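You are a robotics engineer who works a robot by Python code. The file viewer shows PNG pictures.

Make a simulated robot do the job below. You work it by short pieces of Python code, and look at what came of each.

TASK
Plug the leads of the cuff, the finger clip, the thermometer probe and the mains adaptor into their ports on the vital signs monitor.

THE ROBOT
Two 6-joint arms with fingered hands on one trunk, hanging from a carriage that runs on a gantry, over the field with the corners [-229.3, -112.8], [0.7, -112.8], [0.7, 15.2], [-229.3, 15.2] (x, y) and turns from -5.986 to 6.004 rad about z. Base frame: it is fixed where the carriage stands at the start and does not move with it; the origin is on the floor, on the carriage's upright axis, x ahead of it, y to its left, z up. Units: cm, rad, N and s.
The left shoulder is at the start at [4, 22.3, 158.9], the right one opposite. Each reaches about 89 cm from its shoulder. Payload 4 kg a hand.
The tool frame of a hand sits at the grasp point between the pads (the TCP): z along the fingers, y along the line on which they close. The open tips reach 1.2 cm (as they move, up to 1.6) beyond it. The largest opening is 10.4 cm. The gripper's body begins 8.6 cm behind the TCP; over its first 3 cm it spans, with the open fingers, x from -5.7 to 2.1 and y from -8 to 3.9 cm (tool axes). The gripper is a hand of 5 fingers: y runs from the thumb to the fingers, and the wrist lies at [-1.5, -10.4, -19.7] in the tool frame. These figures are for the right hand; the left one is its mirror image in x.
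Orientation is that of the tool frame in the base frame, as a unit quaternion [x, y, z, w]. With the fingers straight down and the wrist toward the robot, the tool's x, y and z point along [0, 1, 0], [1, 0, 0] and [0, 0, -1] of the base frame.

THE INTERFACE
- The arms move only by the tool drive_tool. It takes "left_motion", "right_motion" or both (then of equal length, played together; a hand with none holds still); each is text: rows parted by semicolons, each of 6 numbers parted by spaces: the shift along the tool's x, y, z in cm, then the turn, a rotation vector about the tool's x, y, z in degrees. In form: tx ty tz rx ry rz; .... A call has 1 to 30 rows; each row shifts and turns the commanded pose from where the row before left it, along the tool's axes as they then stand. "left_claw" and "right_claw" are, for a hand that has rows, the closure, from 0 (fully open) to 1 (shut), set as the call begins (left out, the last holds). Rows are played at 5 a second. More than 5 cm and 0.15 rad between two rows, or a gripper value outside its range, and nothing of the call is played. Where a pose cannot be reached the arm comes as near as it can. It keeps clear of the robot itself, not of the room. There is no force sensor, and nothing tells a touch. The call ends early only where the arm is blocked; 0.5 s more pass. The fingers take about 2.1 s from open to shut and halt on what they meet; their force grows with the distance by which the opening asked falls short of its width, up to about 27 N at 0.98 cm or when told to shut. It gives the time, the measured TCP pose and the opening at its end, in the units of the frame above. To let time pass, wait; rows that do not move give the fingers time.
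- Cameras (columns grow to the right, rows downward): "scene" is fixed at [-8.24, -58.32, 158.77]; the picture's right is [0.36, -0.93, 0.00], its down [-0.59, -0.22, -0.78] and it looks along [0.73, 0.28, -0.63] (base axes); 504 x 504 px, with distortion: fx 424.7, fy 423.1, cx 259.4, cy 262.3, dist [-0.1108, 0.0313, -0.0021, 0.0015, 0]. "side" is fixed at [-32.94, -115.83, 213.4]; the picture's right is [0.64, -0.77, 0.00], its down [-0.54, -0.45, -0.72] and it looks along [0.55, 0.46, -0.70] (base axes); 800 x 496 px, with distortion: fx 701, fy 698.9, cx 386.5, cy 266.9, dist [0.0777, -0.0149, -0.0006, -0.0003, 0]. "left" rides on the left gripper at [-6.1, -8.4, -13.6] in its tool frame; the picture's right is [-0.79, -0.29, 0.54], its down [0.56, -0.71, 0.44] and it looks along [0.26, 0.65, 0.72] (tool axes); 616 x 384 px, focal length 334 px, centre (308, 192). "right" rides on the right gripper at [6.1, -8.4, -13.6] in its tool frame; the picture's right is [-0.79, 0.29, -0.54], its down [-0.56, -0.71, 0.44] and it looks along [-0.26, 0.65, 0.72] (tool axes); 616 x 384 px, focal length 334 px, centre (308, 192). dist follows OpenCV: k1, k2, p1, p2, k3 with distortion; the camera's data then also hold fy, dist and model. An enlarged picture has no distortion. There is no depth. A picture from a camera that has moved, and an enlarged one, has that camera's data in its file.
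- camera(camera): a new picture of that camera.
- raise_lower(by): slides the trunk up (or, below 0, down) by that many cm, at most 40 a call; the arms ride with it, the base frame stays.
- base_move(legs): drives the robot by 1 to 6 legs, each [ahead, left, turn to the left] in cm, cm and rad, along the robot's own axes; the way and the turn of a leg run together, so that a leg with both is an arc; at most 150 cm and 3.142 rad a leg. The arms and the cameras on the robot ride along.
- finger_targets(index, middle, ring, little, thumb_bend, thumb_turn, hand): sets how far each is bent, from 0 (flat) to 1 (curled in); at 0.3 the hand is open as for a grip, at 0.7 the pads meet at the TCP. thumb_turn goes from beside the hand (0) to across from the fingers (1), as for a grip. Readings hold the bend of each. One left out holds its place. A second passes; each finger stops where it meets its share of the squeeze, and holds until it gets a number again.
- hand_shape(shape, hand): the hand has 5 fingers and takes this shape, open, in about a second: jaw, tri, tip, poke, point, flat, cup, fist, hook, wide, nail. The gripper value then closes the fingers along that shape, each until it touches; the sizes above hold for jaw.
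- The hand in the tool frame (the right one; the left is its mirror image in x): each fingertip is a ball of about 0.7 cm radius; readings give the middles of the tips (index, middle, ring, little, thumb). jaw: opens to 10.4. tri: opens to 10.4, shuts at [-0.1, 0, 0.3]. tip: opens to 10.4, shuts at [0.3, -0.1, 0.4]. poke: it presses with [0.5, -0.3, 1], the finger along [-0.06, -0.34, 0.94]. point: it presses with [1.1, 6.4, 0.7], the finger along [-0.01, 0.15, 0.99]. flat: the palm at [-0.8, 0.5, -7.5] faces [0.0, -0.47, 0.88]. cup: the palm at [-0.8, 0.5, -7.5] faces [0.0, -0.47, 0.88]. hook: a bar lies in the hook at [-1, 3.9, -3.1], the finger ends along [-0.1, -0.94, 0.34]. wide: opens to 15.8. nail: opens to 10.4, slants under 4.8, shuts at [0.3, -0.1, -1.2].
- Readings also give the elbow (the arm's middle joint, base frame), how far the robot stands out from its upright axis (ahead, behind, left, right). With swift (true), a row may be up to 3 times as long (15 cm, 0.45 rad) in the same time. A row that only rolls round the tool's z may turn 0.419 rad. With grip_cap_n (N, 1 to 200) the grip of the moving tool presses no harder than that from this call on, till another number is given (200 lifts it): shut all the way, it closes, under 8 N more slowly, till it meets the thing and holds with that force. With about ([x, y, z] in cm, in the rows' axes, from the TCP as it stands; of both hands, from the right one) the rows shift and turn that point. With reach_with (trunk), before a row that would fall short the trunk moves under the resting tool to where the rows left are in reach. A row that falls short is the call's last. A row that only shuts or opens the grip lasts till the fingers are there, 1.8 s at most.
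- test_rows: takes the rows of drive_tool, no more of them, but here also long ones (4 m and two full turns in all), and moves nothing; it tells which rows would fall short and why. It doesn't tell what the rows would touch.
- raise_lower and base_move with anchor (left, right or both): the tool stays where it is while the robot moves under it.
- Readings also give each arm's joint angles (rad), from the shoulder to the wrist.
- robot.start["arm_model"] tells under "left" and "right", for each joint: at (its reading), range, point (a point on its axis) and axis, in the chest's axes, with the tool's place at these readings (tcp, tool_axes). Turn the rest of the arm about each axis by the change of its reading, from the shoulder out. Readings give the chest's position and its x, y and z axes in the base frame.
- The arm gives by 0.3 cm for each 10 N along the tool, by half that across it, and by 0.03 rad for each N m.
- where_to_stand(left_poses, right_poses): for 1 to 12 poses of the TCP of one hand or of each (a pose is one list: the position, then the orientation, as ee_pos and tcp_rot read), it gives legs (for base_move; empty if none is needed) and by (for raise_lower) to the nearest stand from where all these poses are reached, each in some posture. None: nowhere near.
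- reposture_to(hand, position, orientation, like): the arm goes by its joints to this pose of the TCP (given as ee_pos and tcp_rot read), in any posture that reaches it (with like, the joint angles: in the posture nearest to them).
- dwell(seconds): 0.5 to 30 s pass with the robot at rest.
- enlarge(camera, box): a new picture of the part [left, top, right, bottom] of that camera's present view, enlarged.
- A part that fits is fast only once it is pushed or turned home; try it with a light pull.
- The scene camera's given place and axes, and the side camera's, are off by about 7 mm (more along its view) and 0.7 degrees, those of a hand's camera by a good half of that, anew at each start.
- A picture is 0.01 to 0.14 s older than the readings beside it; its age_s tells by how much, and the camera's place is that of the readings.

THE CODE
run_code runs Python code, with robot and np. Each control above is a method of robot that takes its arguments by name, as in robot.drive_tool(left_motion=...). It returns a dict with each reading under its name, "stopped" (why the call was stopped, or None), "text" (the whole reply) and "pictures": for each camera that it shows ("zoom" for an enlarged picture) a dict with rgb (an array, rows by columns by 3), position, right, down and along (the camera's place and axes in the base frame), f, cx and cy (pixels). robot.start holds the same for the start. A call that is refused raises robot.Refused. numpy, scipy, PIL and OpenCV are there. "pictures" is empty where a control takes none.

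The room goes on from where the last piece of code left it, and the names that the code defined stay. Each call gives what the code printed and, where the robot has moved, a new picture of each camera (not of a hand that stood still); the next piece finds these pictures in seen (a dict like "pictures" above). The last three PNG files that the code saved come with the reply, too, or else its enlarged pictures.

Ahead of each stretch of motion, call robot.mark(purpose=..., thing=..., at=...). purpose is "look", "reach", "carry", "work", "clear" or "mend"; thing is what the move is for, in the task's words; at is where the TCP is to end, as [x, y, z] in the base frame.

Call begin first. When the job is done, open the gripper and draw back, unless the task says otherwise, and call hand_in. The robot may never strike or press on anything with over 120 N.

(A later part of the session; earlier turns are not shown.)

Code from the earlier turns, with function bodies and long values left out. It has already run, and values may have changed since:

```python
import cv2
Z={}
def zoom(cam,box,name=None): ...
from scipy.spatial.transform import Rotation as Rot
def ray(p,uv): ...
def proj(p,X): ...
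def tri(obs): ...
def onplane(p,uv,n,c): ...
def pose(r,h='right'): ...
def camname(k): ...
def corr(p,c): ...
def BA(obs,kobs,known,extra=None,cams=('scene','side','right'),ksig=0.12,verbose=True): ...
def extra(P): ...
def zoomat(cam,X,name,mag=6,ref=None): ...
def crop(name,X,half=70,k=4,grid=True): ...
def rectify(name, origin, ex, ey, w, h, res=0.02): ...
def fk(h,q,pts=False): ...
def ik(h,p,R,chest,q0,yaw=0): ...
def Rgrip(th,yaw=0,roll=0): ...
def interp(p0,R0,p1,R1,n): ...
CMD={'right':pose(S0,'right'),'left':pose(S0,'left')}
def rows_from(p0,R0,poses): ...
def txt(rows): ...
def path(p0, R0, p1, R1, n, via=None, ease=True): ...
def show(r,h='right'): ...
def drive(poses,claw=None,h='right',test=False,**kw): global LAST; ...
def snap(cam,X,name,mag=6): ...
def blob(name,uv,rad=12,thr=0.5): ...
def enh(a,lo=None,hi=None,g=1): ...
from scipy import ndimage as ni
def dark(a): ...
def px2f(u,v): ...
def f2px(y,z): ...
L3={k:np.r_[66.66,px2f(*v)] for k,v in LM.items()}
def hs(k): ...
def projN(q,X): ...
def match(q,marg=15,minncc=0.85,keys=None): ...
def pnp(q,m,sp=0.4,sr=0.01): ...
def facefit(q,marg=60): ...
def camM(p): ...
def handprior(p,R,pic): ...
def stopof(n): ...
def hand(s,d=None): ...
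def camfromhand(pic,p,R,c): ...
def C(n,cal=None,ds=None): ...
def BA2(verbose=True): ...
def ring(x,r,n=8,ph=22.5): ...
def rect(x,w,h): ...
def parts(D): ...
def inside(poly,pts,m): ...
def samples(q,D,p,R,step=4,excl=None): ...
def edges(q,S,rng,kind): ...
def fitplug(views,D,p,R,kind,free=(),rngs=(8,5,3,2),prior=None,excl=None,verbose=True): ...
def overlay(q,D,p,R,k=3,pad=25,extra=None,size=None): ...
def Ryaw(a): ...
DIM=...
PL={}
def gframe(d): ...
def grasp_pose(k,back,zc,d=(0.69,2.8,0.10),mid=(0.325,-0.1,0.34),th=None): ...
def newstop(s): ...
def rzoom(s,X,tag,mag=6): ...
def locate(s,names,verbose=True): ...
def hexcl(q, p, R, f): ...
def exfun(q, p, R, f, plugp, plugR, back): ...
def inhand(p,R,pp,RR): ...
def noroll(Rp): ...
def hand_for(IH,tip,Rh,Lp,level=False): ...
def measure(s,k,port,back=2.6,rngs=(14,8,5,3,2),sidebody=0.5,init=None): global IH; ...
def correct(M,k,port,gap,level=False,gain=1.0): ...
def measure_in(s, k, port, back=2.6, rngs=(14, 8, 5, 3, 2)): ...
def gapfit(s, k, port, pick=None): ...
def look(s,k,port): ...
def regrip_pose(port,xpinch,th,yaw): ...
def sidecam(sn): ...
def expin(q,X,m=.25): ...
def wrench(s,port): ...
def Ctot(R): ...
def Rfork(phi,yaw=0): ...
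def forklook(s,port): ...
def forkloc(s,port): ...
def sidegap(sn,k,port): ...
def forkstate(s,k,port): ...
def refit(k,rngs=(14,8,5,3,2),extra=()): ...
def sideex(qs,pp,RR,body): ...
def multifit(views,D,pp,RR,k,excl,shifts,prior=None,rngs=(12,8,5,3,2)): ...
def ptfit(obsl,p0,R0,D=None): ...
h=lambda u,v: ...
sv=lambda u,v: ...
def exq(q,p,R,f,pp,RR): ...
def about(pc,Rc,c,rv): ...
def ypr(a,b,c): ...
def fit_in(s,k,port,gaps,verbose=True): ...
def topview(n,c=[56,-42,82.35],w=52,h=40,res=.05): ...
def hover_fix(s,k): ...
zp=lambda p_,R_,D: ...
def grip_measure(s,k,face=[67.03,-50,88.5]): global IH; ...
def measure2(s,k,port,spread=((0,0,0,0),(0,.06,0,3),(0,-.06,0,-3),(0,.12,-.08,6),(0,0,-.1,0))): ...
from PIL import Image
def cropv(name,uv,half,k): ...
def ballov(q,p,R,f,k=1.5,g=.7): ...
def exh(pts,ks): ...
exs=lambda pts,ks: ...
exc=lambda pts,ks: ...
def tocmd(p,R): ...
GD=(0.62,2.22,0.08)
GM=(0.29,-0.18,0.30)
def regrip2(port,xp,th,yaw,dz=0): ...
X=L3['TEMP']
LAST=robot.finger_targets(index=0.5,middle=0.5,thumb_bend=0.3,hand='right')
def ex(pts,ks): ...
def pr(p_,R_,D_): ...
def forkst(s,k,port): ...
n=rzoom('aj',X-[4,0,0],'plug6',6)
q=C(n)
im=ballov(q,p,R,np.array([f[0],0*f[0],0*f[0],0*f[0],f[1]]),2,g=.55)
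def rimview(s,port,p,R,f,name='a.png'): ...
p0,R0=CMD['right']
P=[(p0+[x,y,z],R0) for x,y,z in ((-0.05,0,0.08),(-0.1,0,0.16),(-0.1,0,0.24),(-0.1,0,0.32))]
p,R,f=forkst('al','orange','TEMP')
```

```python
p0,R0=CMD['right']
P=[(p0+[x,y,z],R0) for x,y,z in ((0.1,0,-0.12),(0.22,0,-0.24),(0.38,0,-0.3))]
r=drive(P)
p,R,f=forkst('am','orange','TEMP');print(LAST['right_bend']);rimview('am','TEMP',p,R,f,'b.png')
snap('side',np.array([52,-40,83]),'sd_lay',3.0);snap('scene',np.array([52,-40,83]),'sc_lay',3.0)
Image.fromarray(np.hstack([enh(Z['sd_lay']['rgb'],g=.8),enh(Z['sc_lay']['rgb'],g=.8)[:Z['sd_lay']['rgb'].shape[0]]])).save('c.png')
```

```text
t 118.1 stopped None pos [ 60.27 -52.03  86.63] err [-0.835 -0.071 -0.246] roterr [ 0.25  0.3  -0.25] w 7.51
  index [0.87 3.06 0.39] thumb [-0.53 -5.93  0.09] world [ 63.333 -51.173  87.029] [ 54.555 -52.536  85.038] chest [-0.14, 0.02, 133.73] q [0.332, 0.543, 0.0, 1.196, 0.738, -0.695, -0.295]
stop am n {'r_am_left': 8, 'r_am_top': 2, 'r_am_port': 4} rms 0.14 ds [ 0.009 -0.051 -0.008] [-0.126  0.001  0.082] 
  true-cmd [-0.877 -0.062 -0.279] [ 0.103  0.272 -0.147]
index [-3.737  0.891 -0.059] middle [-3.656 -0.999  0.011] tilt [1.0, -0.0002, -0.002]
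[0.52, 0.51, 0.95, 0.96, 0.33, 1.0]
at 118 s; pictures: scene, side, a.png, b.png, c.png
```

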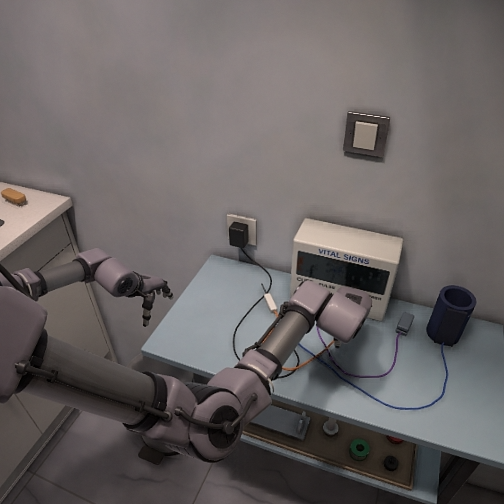

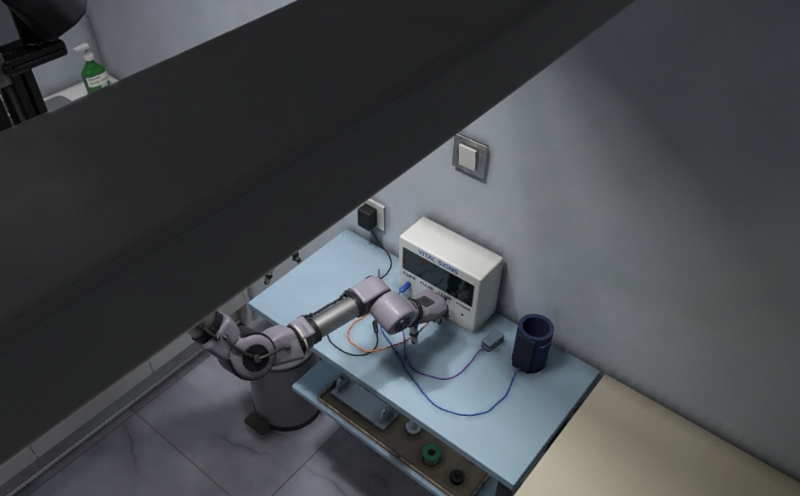

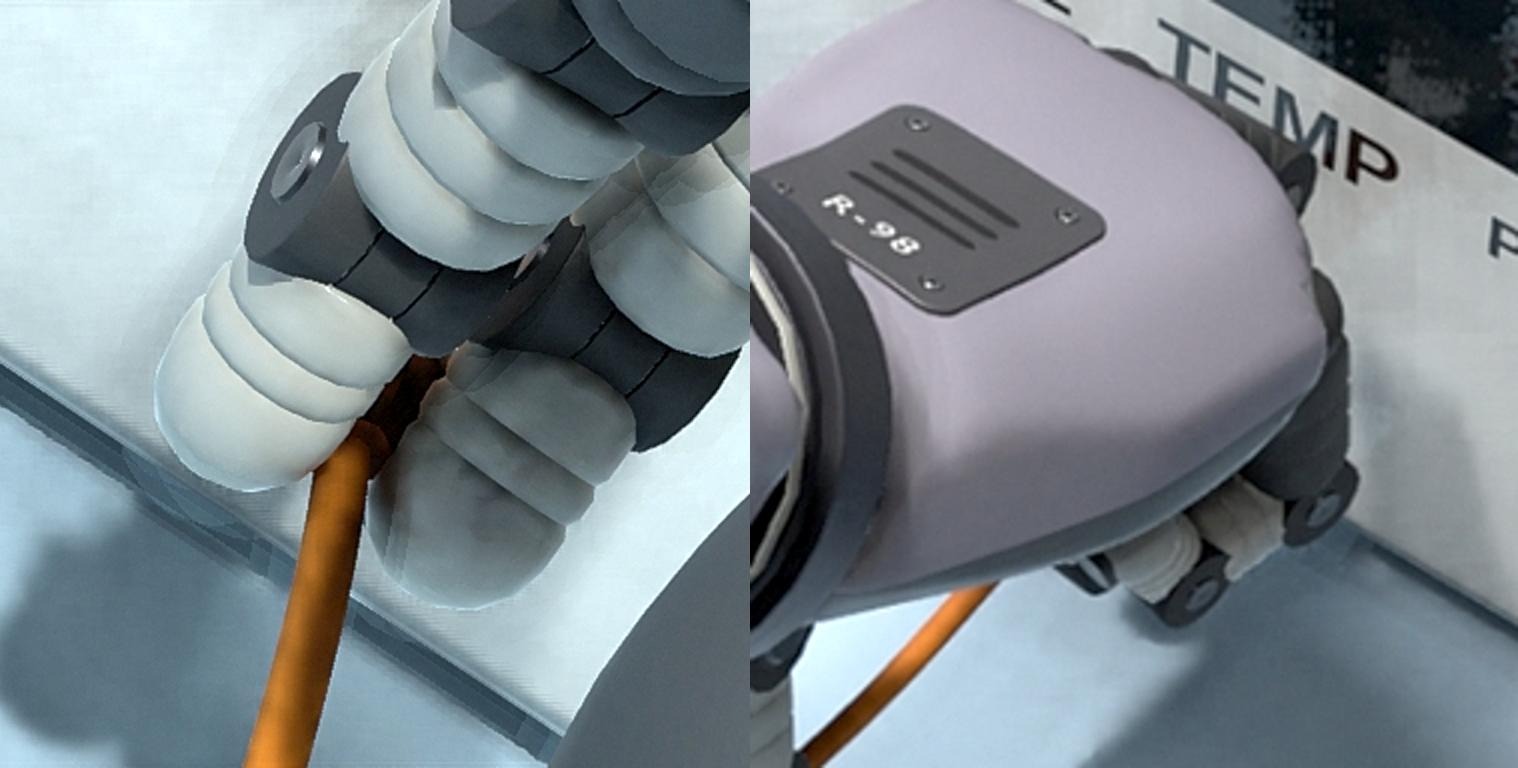

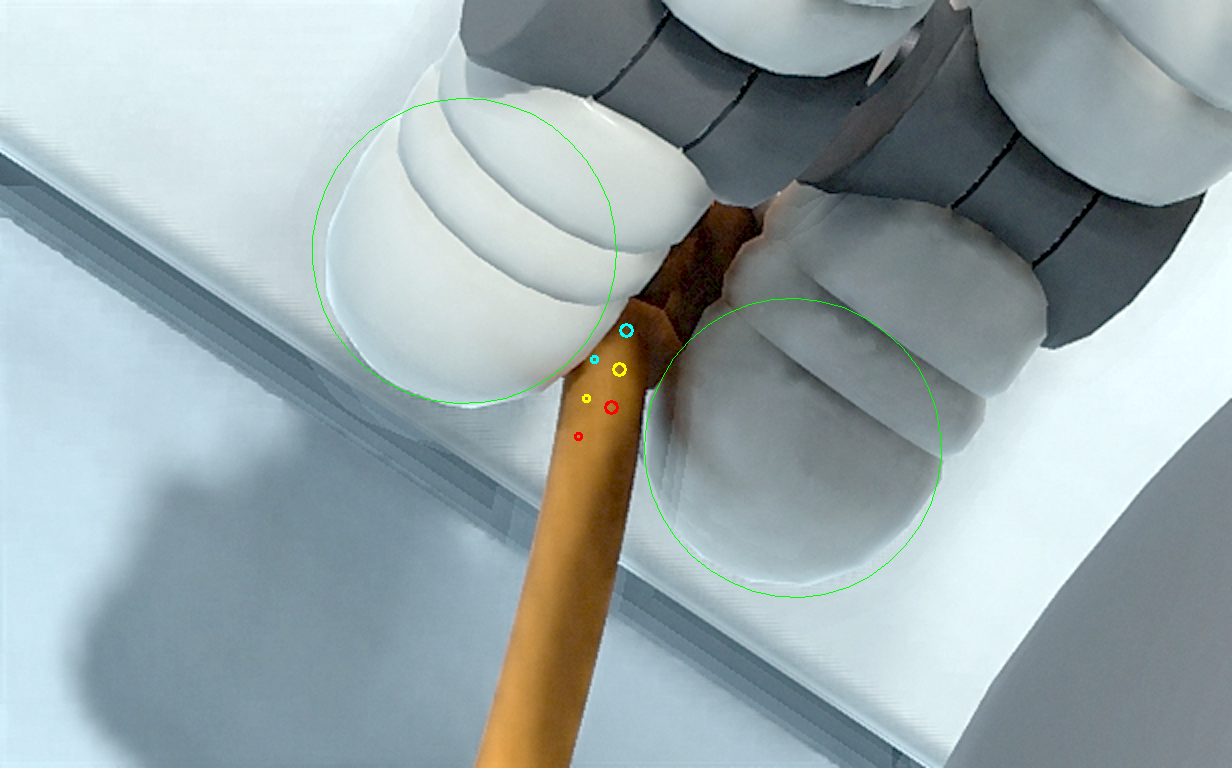

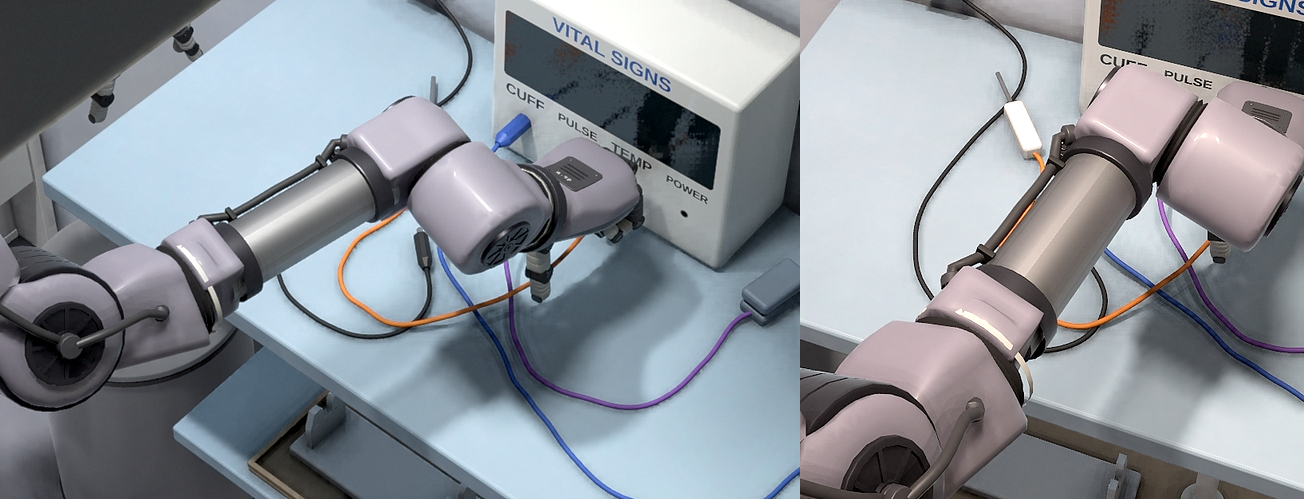

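```python
c=np.array([53.6,-41.1,82.75])
snap('side',c,'sd_b1',6)
vs=[C('sd_b1'),C('sd_o2'),C('sc_o2')]
prb=lambda p_,R_,D:np.repeat([(p_[2]-82.74)/.05,R_[2,0]/.02],10)
pb,Rb=multifit(vs,DIM['black'],np.array([54.55,-40.05,82.74]),ypr(47,0,0),'black',{},[((dx,dy,0),a) for dx in(-.2,.2) for dy in(-.2,.2) for a in(-5,5)],prior=prb)
Image.fromarray(np.hstack([overlay(q,DIM['black'],pb,Rb,size=500,pad=60) for q in vs])).save('a.png')
def cablepts(name,kind,box=None):
    im=Z[name]['rgb'].astype(float);ch=im/(im.sum(2,keepdims=True)+10)
    m={'blue':(ch[...,2]-ch[...,1]>.13)&(ch[...,0]<ch[...,1]),'orange':ch[...,0]-ch[...,2]>.25,'purple':((ch[...,2]+ch[...,0])/2-ch[...,1]>.09)&(ch[...,0]>ch[...,1])}[kind]
    return ni.binary_opening(m,iterations=1)
def carve(kind,names,lo,hi,st=.1):
    g=np.stack(np.meshgrid(*[np.arange(a,b,st) for a,b in zip(lo,hi)],indexing='ij'),-1).reshape(-1,3);ok=np.ones(len(g),bool)
    for n in names:
        m=cablepts(n,kind);uv=projN(C(n),g).round().astype(int)
        ins=(uv[:,0]>=0)&(uv[:,1]>=0)&(uv[:,0]<m.shape[1])&(uv[:,1]<m.shape[0]);o=np.zeros(len(g),bool);o[ins]=m[uv[ins,1],uv[ins,0]];ok&=o
    return g[ok]
G=carve('blue',['sd_o2','sc_o2'],[48,-50,82],[62,-38,88])
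a=Rb[:,0].copy();a[2]=0;a/=np.linalg.norm(a);B=np.array([a,np.cross([0,0,1],a),[0,0,1]]);Gl=(G-pb)@B.T
for s in np.arange(-8,5,1.):
    m=np.abs(Gl[:,0]-s)<.2
    if m.any(): print(s,Gl[m].mean(0).round(2),G[m].mean(0).round(2))
```

```text
score 385 [ 54.446 -40.214  82.735] [47.621 -0.111  0.038]
-8.0 [-8.   -2.96  0.35] [ 51.24 -48.11  83.08]
-7.0 [-7.   -2.54  0.49] [ 51.6  -47.09  83.22]
-6.0 [-6.   -2.14  0.54] [ 51.98 -46.09  83.28]
-5.0 [-5.01 -1.74  0.66] [ 52.36 -45.08  83.4 ]
-4.0 [-4.01 -1.42  0.85] [ 52.79 -44.13  83.58]
-3.0 [-3.01 -1.23  1.13] [ 53.33 -43.27  83.87]
-2.0 [-2.   -1.31  1.51] [ 54.06 -42.57  84.25]
-1.0 [-0.99 -1.73  1.92] [ 55.06 -42.11  84.65]
0.0 [-0.02 -2.24  2.31] [ 56.09 -41.74  85.05]
1.0 [ 1.01 -2.95  2.69] [ 57.3  -41.45  85.43]
2.0 [ 2.   -3.76  3.08] [ 58.57 -41.27  85.82]
3.0 [ 2.98 -4.65  3.47] [ 59.89 -41.15  86.21]
4.0 [ 3.94 -5.26  3.03] [ 60.99 -40.85  85.77]
at 118 s; pictures: a.png
```

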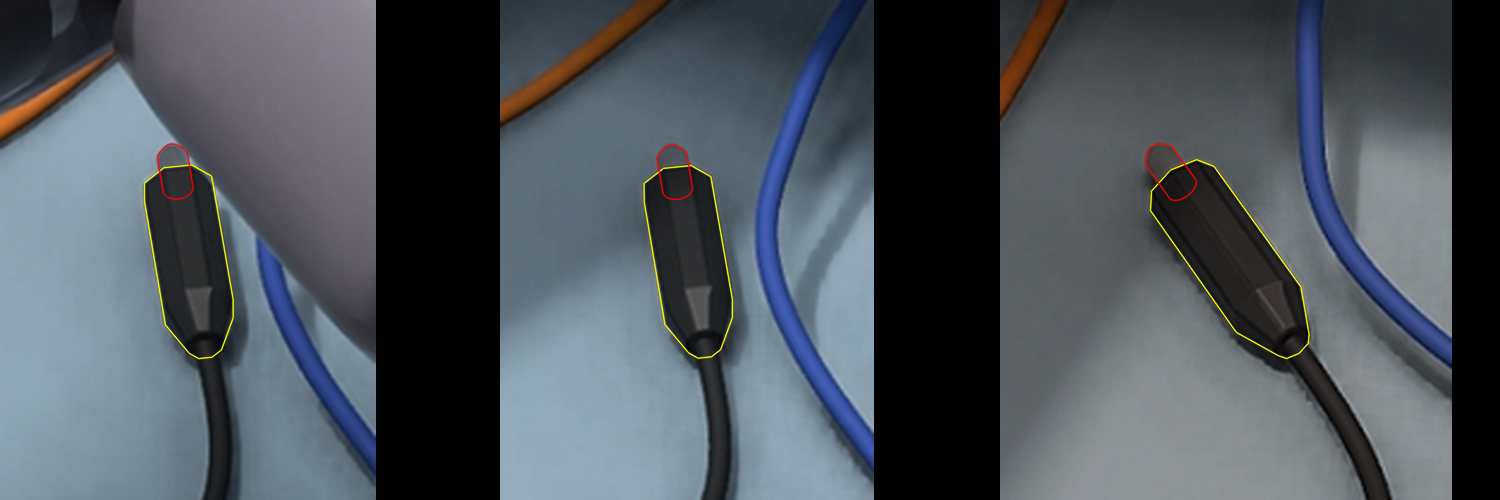

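```python
PL['black']=(pb.copy(),ypr(47.6,0,0))
pg,Rg=tocmd(*grasp_pose('black',2.0,82.86,d=GD,mid=GM,th=36))
left=ypr(47.6,0,0)[:,1]
ph_=pg+left*1.6+[0,0,3.6]
p0,R0=CMD['right']
pa=p0+[-0.9,0,-0.25];pb_=p0+[-1.7,0,0.6];pc_=p0+[-2.3,0,2.2]
P=[(pa,R0),(pb_,R0),(pc_,R0)]+path(pc_,R0,ph_,Rg,12,via=[pc_+[-1.2,0.5,3.2],ph_+[0,-1,4.0]],ease=False)
drive(P,test=True)
for pp_,RR_ in P[::2]:
    print(pp_.round(1),'cam',(pp_+RR_@[6.1,-8.4,-13.6]).round(1),'idx',(pp_+RR_@[.72,1.44,.4]).round(1),'th',(pp_+RR_@[0,-1.8,.3]).round(1),'kn',(pp_+RR_@[-3.6,3,-3.4]).round(1),(pp_+RR_@[-5.4,2,-4.5]).round(1))
robot.mark(purpose='reach',thing='mains adaptor plug',at=[float(v) for v in pg])
r=drive(P,claw=0.81,grip_cap_n=7)
newstop('an');ns=[rzoom('an',[67.03,-44,88.5],'left',2.5),rzoom('an',[67.03,-53,88.5],'right',3.5)];p,R=locate('an',ns)
n=rzoom('an',L3['TEMP']-[1.3,0,0],'plug',6);snap('side',L3['TEMP']+[-1,-2,1],'sd_an',6)
print('orange gap',gapfit('an','orange','TEMP'),sidegap('sd_an','orange','TEMP'))
Image.fromarray(np.hstack([enh(cv2.resize(Z[n]['rgb'],None,fx=2,fy=2,interpolation=cv2.INTER_CUBIC)[:,250:1000],g=.8),enh(crop('sd_an',L3['TEMP']-[1,0,0],64,6)[0],g=.8)])).save('b.png')
```

```text
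max step 1.7088007490635126 0.09799691888033174
every row is in reach
right fingertips at the last pose, as now bent (base frame): [[54.0, -43.0, 86.2], [52.8, -43.9, 85.1], [47.0, -43.7, 89.5], [45.4, -44.4, 89.2], [47.9, -36.4, 86.8]]
[ 60.2 -52.   86.6] cam [ 48.6 -45.8  97.6] idx [ 61.7 -51.2  86.6] th [ 58.5 -52.   85.9] kn [ 62.2 -55.5  90.7] [ 61.  -57.3  91.5]
[ 58.8 -52.   89.1] cam [ 47.2 -45.8 100. ] idx [ 60.3 -51.2  89.1] th [ 57.1 -52.   88.3] kn [ 60.8 -55.5  93.2] [ 59.6 -57.3  94. ]
[ 57.9 -51.   90.3] cam [ 47.3 -44.7 102.1] idx [ 59.4 -50.6  90.3] th [ 56.2 -50.7  89.5] kn [ 59.3 -55.4  93.8] [ 57.8 -57.   94.4]
[ 56.4 -49.1  90.7] cam [ 46.9 -42.8 103.4] idx [ 58.1 -48.9  90.8] th [ 54.9 -48.5  90.1] kn [ 57.2 -54.   93.7] [ 55.5 -55.5  94.1]
[ 54.8 -46.7  90.5] cam [ 46.3 -40.6 104. ] idx [ 56.5 -46.7  90.5] th [ 53.4 -45.7  89.9] kn [ 54.8 -52.   92.8] [ 52.9 -53.3  93.1]
[ 53.3 -44.2  89.6] cam [ 45.8 -38.7 104. ] idx [ 54.9 -44.5  89.7] th [ 52.  -43.   89.2] kn [ 52.5 -49.7  91.3] [ 50.4 -50.7  91.4]
[ 52.2 -42.2  88.3] cam [ 45.5 -37.5 103.3] idx [ 53.7 -42.7  88.2] th [ 51.1 -40.7  88.1] kn [ 50.6 -47.7  89.2] [ 48.3 -48.3  89.3]
[ 51.7 -41.1  86.5] cam [ 45.8 -37.3 102.1] idx [ 53.2 -41.8  86.3] th [ 50.8 -39.4  86.5] kn [ 49.3 -46.3  86.8] [ 47.  -46.7  86.8]
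t 121.7 stopped None pos [ 51.64 -41.09  86.49] err [-0.069 -0.034  0.037] roterr [ 0.33 -0.09  0.1 ] w 2.13
  index [0.69 1.6  0.4 ] thumb [-0.01 -1.77  0.3 ] world [ 53.186 -41.975  86.342] [ 50.784 -39.512  86.486] chest [-0.04, 0.07, 133.79] q [-0.056, 0.4, 0.0, 1.71, 0.148, -0.925, 1.361]
stop an n {'r_an_left': 11, 'r_an_right': 6} rms 0.11 ds [-0.053 -0.018  0.077] [-0.051 -0.046  0.076] 
  true-cmd [-0.136 -0.03   0.051] [ 0.204 -0.02   0.222]
orange gap -0.030000000000000304 -0.03500000000000031
at 122 s; pictures: scene, right, left, side, b.png
```

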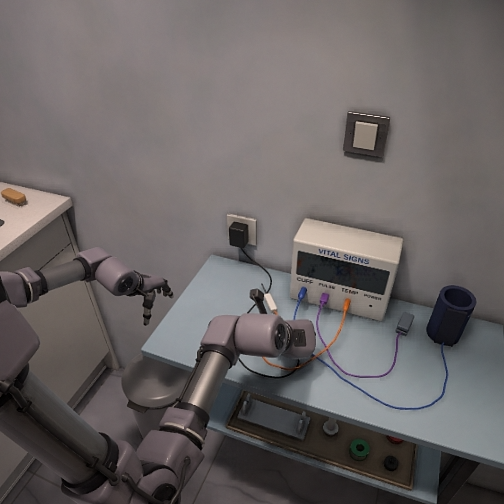

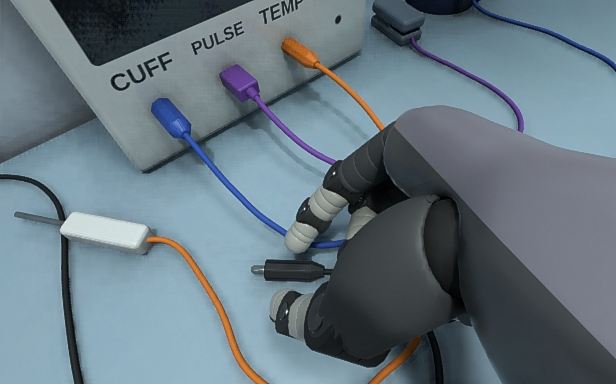

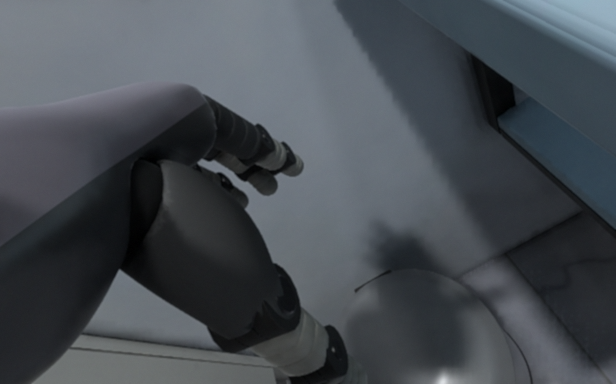

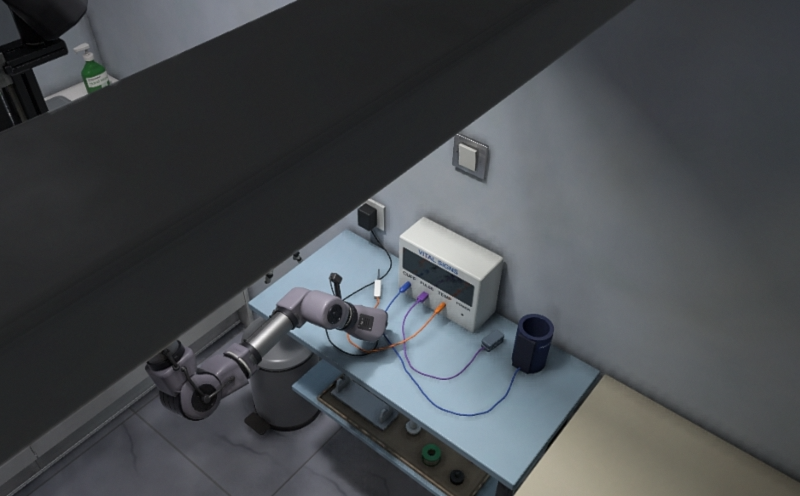

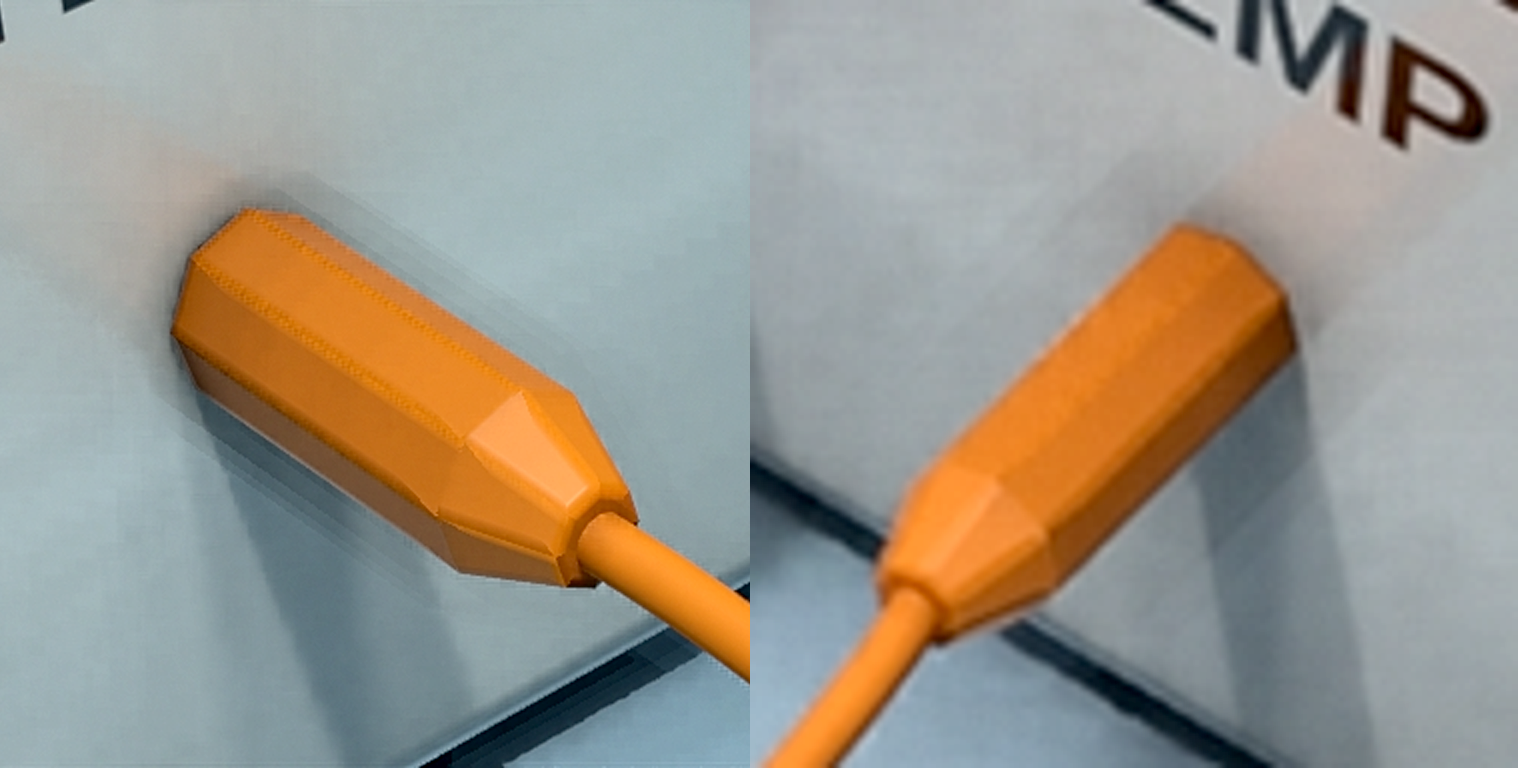

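```python
print(LAST['right_bend'],LAST['right_fingertips'])
f=np.array(LAST['right_fingertips'])
n=rzoom('an',pb-Rb[:,0]*1.0,'bplug',6);q=C(n)
ut=projN(q,pb-Rb[:,0]*3.2)
exb=lambda pts,ks:pts[:,0]>ut[0]
_,pb2,Rb2=fitplug([q,C('sd_o2'),C('sc_o2')],DIM['black'],pb,Rb,'black',rngs=(14,8,5,3,2),excl={0:exb},prior=prb)
D2,pb3,Rb3=fitplug([q,C('sd_o2'),C('sc_o2')],DIM['black'],pb2,Rb2,'black',free=('w','rp','Lp','Lb','cl','cr'),rngs=(4,3,2),excl={0:exb},prior=prb)
Image.fromarray(enh(overlay(q,D2,pb3,Rb3,size=900,pad=100),g=.7)).save('a.png')
n=rzoom('an',pb-Rb[:,0]*1.0+[1,-1,1],'wide',2.2)
Image.fromarray(enh(cv2.resize(Z[n]['rgb'],None,fx=2,fy=2,interpolation=cv2.INTER_CUBIC),g=.7)).save('b.png')
G=carve('blue',['sd_o2','sc_o2','r_an_wide'],[48,-50,82],[62,-38,88])
Gl=(G-pb2)@B.T
for s in np.arange(-5,3,1.):
    m=np.abs(Gl[:,0]-s)<.2
    if m.any(): print(s,Gl[m].mean(0).round(2),G[m].mean(0).round(2))
print('index',B@(R@f[0]+p-pb2),'thumb',B@(R@f[4]+p-pb2),'mid',B@(R@f[1]+p-pb2))
```

```text
[0.63, 0.93, 0.95, 0.96, 0.62, 1.0] [[0.69, 1.6, 0.4], [-0.95, -0.42, -4.69], [-2.53, -0.79, -5.47], [-4.16, -1.0, -6.28], [-0.01, -1.77, 0.3]]
black n 348 med 0.21 p [ 54.428 -40.231  82.756] ypr [47.66  0.04 -0.54] sd [0.006 0.003 0.012] [1.08 1.17 0.11] {}
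black n 346 med 0.24 p [ 54.431 -40.231  82.748] ypr [47.76 -0.06 -2.67] sd [0.006 0.003 0.012] [1.24 1.35 0.12] {'w': 1.18, 'rp': 0.268, 'Lp': 0.909, 'Lb': 2.83, 'cl': 0.155, 'cr': 0.115}
-4.0 [-4.   -1.45  0.77] [ 52.8  -44.16  83.53]
-3.0 [-3.   -1.27  0.98] [ 53.34 -43.31  83.74]
-1.0 [-1.   -1.71  1.91] [ 55.02 -42.12  84.66]
0.0 [ 0.01 -2.24  2.31] [ 56.09 -41.74  85.06]
1.0 [ 0.99 -2.92  2.71] [ 57.25 -41.47  85.46]
2.0 [ 1.99 -3.77  3.11] [ 58.55 -41.3   85.87]
index [-2.164 -0.205  3.6  ] thumb [-1.971  3.23   3.742] mid [-5.946  2.329  7.057]
at 122 s; pictures: a.png, b.png
```

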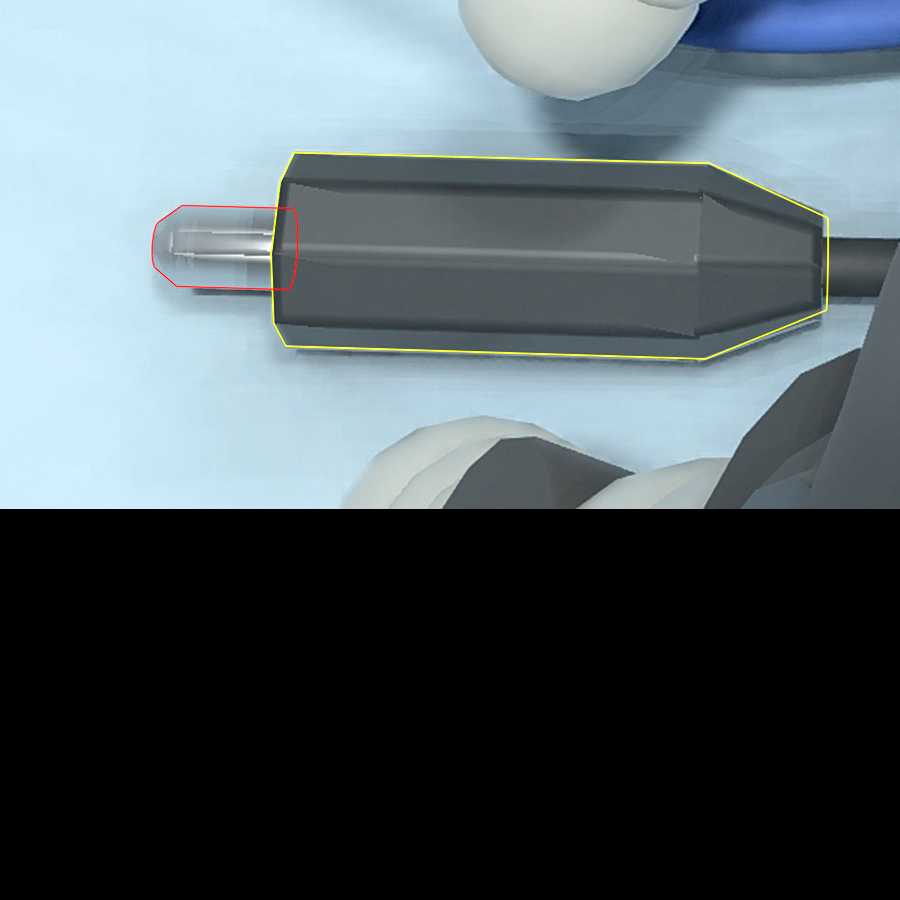

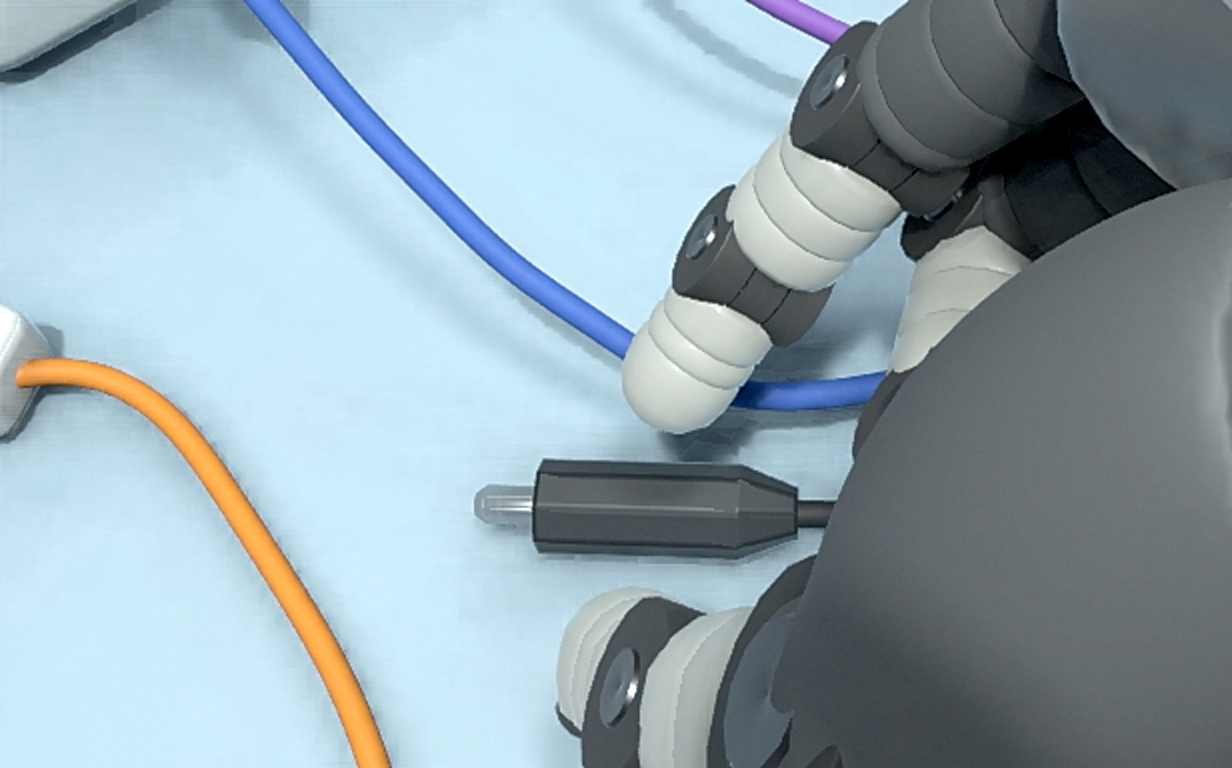

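```python
DIM['black'].update(w=1.185,rp=0.267,Lp=0.91)
PL['black']=(pb2.copy(),ypr(47.7,0,0))
pt,Rt=grasp_pose('black',2.0,82.85,d=GD,mid=GM,th=36)
pg=pt-np.array([-0.08,0.0,0.05]);Rg=Rot.from_rotvec(-np.radians([0.12,-0.1,0.15])).as_matrix()@Rt
p0,R0=CMD['right'];print(B@(p0-pg))
P=[(pg+left*l+[0,0,z],Rg) for l,z in ((1.6,2.9),(1.58,2.1),(1.42,1.55),(0.95,1.35),(0.38,1.15),(0.03,0.75),(0,0.32),(0,0))]
r=drive(P)
def hover2(s,k):
    newstop(s);locate(s,[rzoom(s,[67.03,-44,88.5],'left',2.5),rzoom(s,[67.03,-53,88.5],'right',3.5)])
    p,R=hand(s);f=np.array(LAST['right_fingertips'])
    n=rzoom(s,PL[k][0]-PL[k][1][:,0]*1.0,'plug',6);q=C(n)
    _,pp,RR=fitplug([q],DIM[k],*PL[k],k,rngs=(20,12,8,5,3,2),excl={0:exq(q,p,R,f,*PL[k])},prior=lambda p_,R_,D:np.repeat([(p_[2]-PL[k][0][2])/.01,R_[2,0]/.003],60))
    a=RR[:,0];yl=np.cross([0,0,1],a);yl/=np.linalg.norm(yl);B=np.array([a,yl,np.cross(a,yl)])
    print('plug moved',pp-PL[k][0],'index',B@(R@f[0]+p-pp),'thumb',B@(R@f[4]+p-pp),LAST['chest axes'])
    n=rzoom(s,PL[k][0]-PL[k][1][:,0]*1.5,'wide',3)
    Image.fromarray(enh(overlay(q,DIM[k],pp,RR,size=700,pad=60),g=.7)).save('a.png')
    Image.fromarray(enh(cv2.resize(Z[n]['rgb'],None,fx=1.6,fy=1.6,interpolation=cv2.INTER_CUBIC),g=.7)).save('b.png')
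    return p,R,pp,RR
p,R,pp,RR=hover2('ao','black')
```

```text
[-0.053  1.6    3.6  ]
t 123.8 stopped None pos [ 52.86 -42.22  82.98] err [-0.067 -0.124  0.127] roterr [0.33 0.03 0.15] w 2.14
  index [0.69 1.6  0.4 ] thumb [-0.01 -1.77  0.3 ] world [ 54.408 -43.102  82.836] [ 52.001 -40.643  82.971] chest [-0.01, 0.05, 133.79] q [-0.003, 0.37, 0.0, 1.546, 0.15, -0.813, 1.309]
stop ao n {'r_ao_left': 4} rms 0.07 ds [0.036 0.088 0.072] [-0.029 -0.017  0.034] 
  true-cmd [-0.082  0.034  0.217] [0.24  0.048 0.288]
black n 209 med 0.29 p [ 54.41  -40.207  82.756] ypr [47.71 -0.   -3.23] sd [0.002 0.002 0.001] [0.87 0.95 0.06] {}
plug moved [-0.018  0.025  0.   ] index [-2.032 -1.828  0.171] thumb [-1.841  1.608  0.303] [[1.0, -0.0001, 0.0002], [0.0001, 1.0, -0.0003], [-0.0002, 0.0003, 1.0]]
at 124 s; pictures: scene, right, side, a.png, b.png
```

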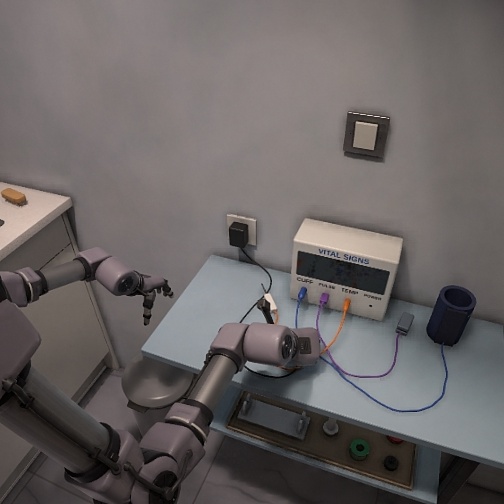

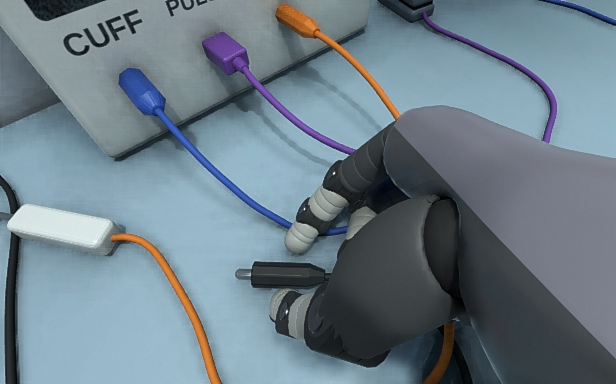

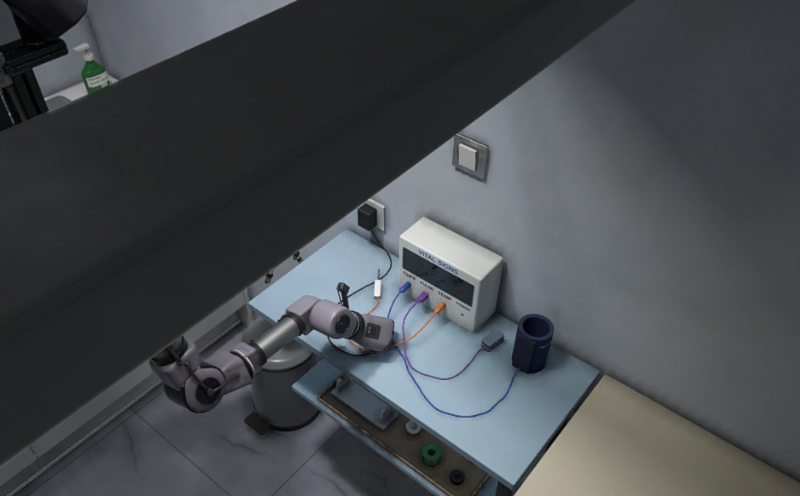

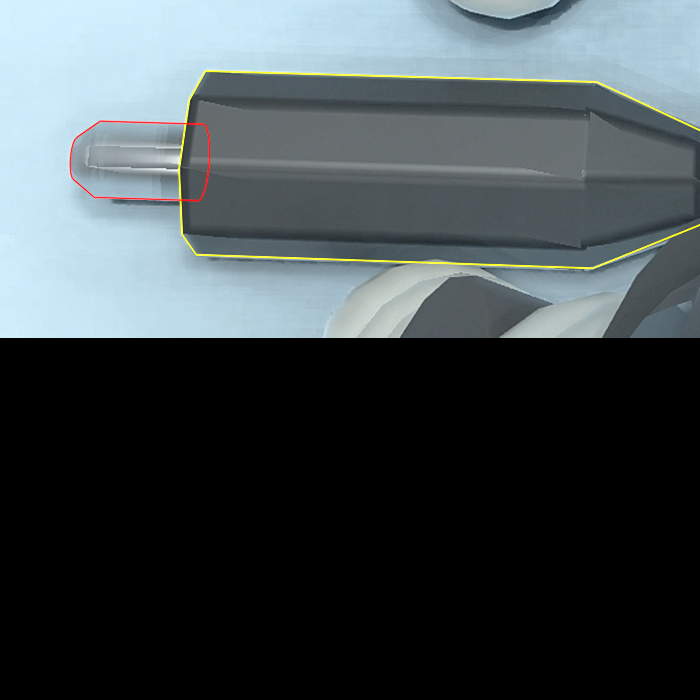

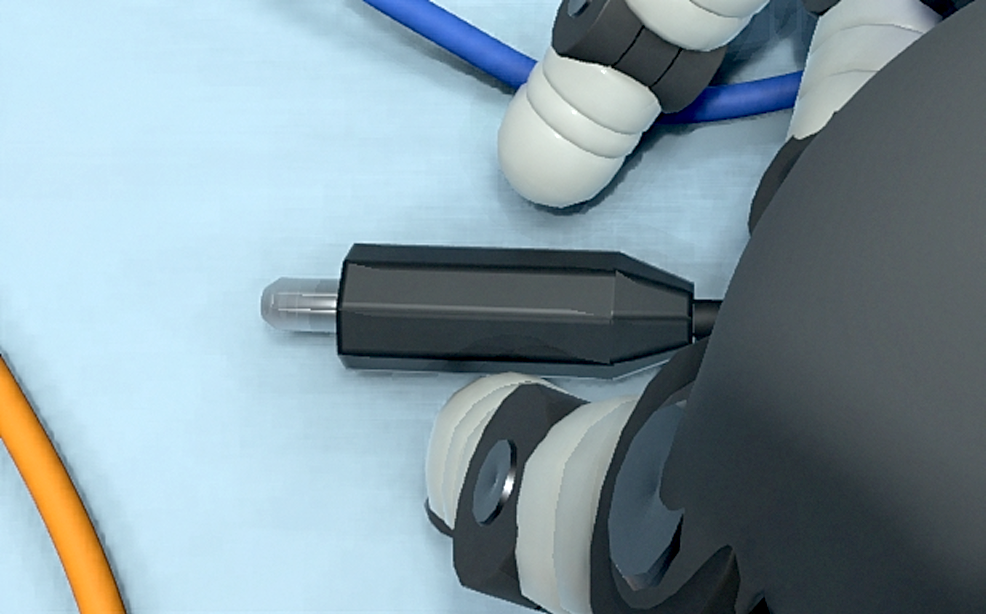

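```python
PL['black']=(pp.copy(),ypr(47.7,0,0))
p0,R0=CMD['right']
p1=p0+left*0.06+[0,0,-0.03]
r=drive([(p1,R0)]*3,claw=1.0,grip_cap_n=7)
s='ap';k='black'
newstop(s);locate(s,[rzoom(s,[67.03,-44,88.5],'left',2.5)]);p,R=hand(s);f=np.array(LAST['right_fingertips'])
n=rzoom(s,PL[k][0]-PL[k][1][:,0]*0.9,'plug',6);q=C(n)
_,pp,RR=fitplug([q],DIM[k],*PL[k],k,rngs=(20,12,8,5,3,2),excl={0:exq(q,p,R,f,*PL[k])},prior=lambda p_,R_,D:np.repeat([(p_[2]-82.76)/.02,R_[2,0]/.005],60))
a=RR[:,0];yl=np.cross([0,0,1],a);yl/=np.linalg.norm(yl);B=np.array([a,yl,np.cross(a,yl)])
IH=inhand(p,R,pp,RR);print('index in plug',B@(R@f[0]+p-pp),'thumb',B@(R@f[4]+p-pp),'tilt',LAST['chest axes'])
Image.fromarray(enh(overlay(q,DIM[k],pp,RR,size=800,pad=80,extra=[R@f[0]+p,R@f[4]+p]),g=.7)).save('a.png')
Rh=R.copy()
```

```text
t 125.3 stopped None pos [ 52.84 -42.21  83.02] err [-0.042 -0.155  0.197] roterr [ 0.27 -0.01  0.36] w 0.49
  index [0.61 0.82 0.41] thumb [ 0.05 -1.33  0.25] world [ 53.905 -42.474  82.929] [ 52.242 -40.995  83.025] chest [-0.0, 0.05, 133.79] q [-0.005, 0.372, 0.0, 1.55, 0.152, -0.815, 1.311]
stop ap n {'r_ap_left': 4} rms 0.03 ds [0.033 0.063 0.072] [-0.007 -0.017  0.019] 
  true-cmd [-0.064 -0.024  0.293] [0.286 0.016 0.375]
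black n 170 med 0.3 p [ 54.417 -40.279  82.761] ypr [47.77 -0.01 -1.2 ] sd [0.002 0.001 0.003] [1.22 1.34 0.07] {}
index in plug [-1.886 -0.992  0.264] thumb [-1.909  1.233  0.361] tilt [[1.0, 0.0, 0.0003], [0.0, 1.0, -0.0002], [-0.0003, 0.0002, 1.0]]
at 125 s; pictures: scene, right, side, a.png
```

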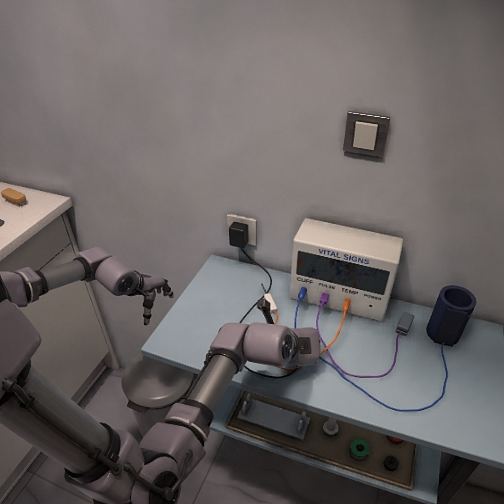

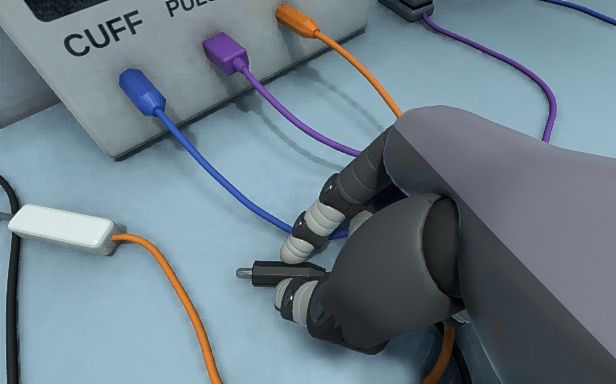

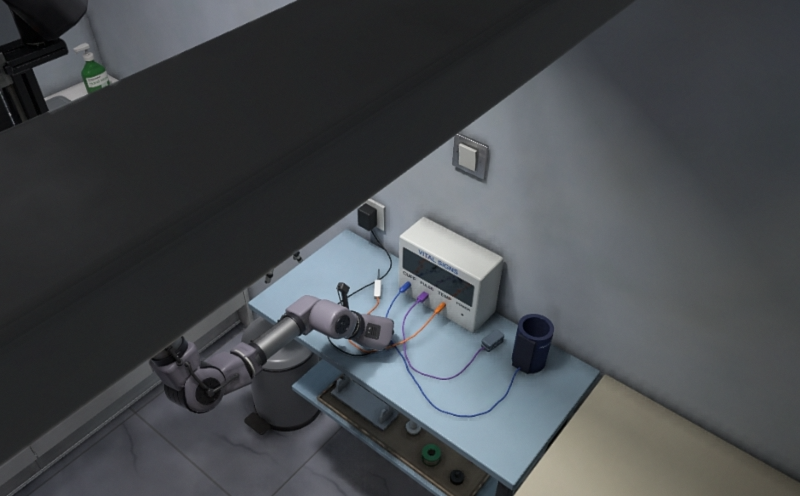

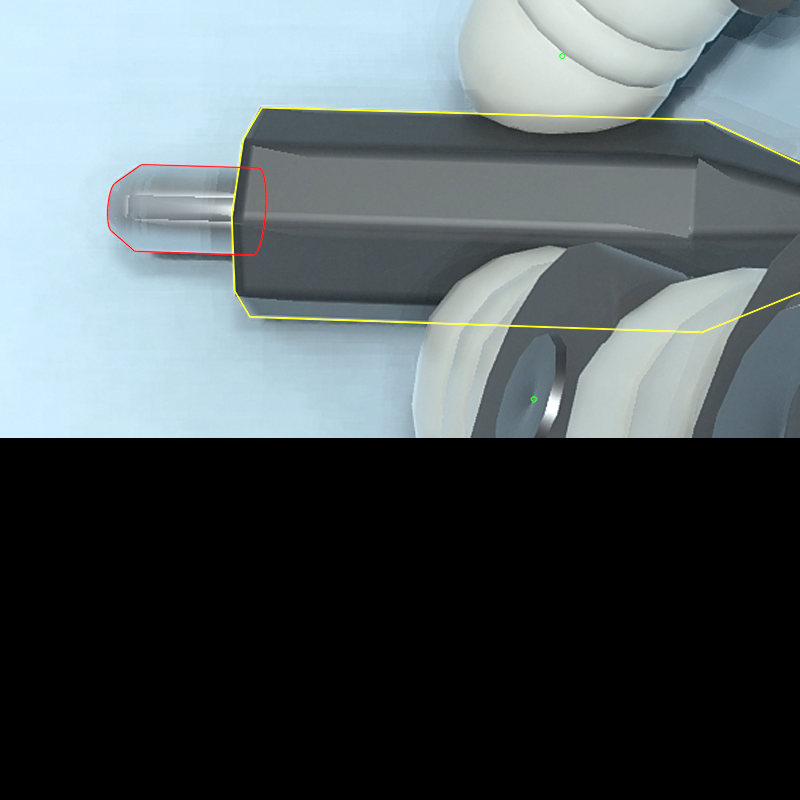

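```python
X=L3['POWER'];Lp=DIM['black']['Lp']
pt,Rt=hand_for((IH[0]+Rh.T@np.array([0,0,0.0]),IH[1]),X-[0.4,0,0],Rh,Lp)
pt=pt-np.array([-0.02,0.0,0.08]);Rt=Rot.from_rotvec(-np.radians([0.1,-0.25,0.15])).as_matrix()@Rt
p0,R0=CMD['right']
pl=p0+left*0.3+[0,0,2.4]
P=[(p0+[0,0,0.7],R0),(p0+left*0.1+[0,0,1.5],R0),(pl,R0)]
Q=path(pl,R0,pt,Rt,14,via=[pl+[0,0,5.5],np.array([54.5,-55,90.0]),pt+[-4.5,0,0.2]],ease=False)
# ease out at the end
P+=Q[:-1]+[(Q[-2][0]*.35+pt*.65,Rt),(pt,Rt)]
drive(P,test=True)
for pp_,RR_ in P[::2]:
    print(pp_.round(1),'cam',(pp_+RR_@[6.1,-8.4,-13.6]).round(1),'tip',(pp_+RR_@(IH[0]+IH[1][:,0]*Lp)).round(1),'rear',(pp_+RR_@(IH[0]-IH[1][:,0]*3.6)).round(1))
robot.mark(purpose='carry',thing='mains adaptor plug',at=[float(v) for v in pt])
r=drive(P,grip_cap_n=6.5)
M=measure2('aq','black','POWER')
```

```text
max step 1.94835286623023 0.05927253829490877
every row is in reach
right fingertips at the last pose, as now bent (base frame): [[63.8, -58.5, 87.1], [59.5, -56.7, 91.0], [57.8, -55.9, 90.9], [56.3, -55.3, 90.4], [63.7, -56.3, 87.2]]
[ 52.9 -42.1  83.5] cam [ 46.9 -38.3  99.1] tip [ 55.1 -39.6  83.2] rear [ 52.1 -42.9  83.2]
[ 52.7 -41.9  85.2] cam [ 46.7 -38.1 100.8] tip [ 54.9 -39.4  84.9] rear [ 51.8 -42.7  84.9]
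[ 52.9 -43.2  87.7] cam [ 47.4 -38.8 103.3] tip [ 55.4 -41.   87.3] rear [ 52.  -44.   87.3]
[ 53.6 -46.3  88.9] cam [ 48.7 -41.2 104.5] tip [ 56.3 -44.4  88.5] rear [ 52.6 -46.9  88.5]
[ 54.8 -49.9  89.2] cam [ 50.5 -44.4 104.8] tip [ 57.7 -48.4  88.8] rear [ 53.7 -50.5  88.8]
[ 56.4 -53.3  88.9] cam [ 52.9 -47.2 104.5] tip [ 59.5 -52.1  88.5] rear [ 55.3 -53.7  88.5]
[ 58.5 -55.8  88.3] cam [ 55.7 -49.4 103.9] tip [ 61.7 -55.   87.9] rear [ 57.3 -56.   87.9]
[ 60.8 -57.2  87.7] cam [ 58.8 -50.5 103.3] tip [ 64.1 -56.8  87.3] rear [ 59.6 -57.3  87.3]
[ 62.9 -57.5  87.4] cam [ 61.7 -50.7 103. ] tip [ 66.2 -57.5  87. ] rear [ 61.7 -57.5  87. ]
t 129.4 stopped None pos [ 63.25 -57.55  87.2 ] err [-0.079  0.022 -0.131] roterr [0.41 0.1  0.21] w 0.25
  index [0.61 0.82 0.41] thumb [-0.05 -1.26  0.37] world [ 63.771 -58.515  87.099] [ 63.722 -56.333  87.046] chest [-0.03, 0.07, 133.78] q [0.595, 0.333, 0.0, 0.75, -0.393, -0.935, 2.094]
stop aq n {'r_aq_face': 3, 'r_aq_plug': 1, 'r_aq_port': 5} rms 0.11 ds [-0.011  0.075 -0.045] [-0.006 -0.421  0.04 ] 
  true-cmd [-0.066  0.1   -0.168] [ 0.402 -0.332  0.3  ]
score 203 [ 65.683 -57.342  86.701] [ 2.86  -2.084 -7.198]
tip-port [-0.434  0.249 -0.321] axis [0.998 0.05  0.036] in-hand change [ 0.013  0.096 -0.11 ] 
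index in plug [-1.934 -0.998  0.436] thumb [-1.88   1.183  0.379] tilt [1.0, 0.0, 0.0]
at 129 s; pictures: scene, right, side, a.png
```

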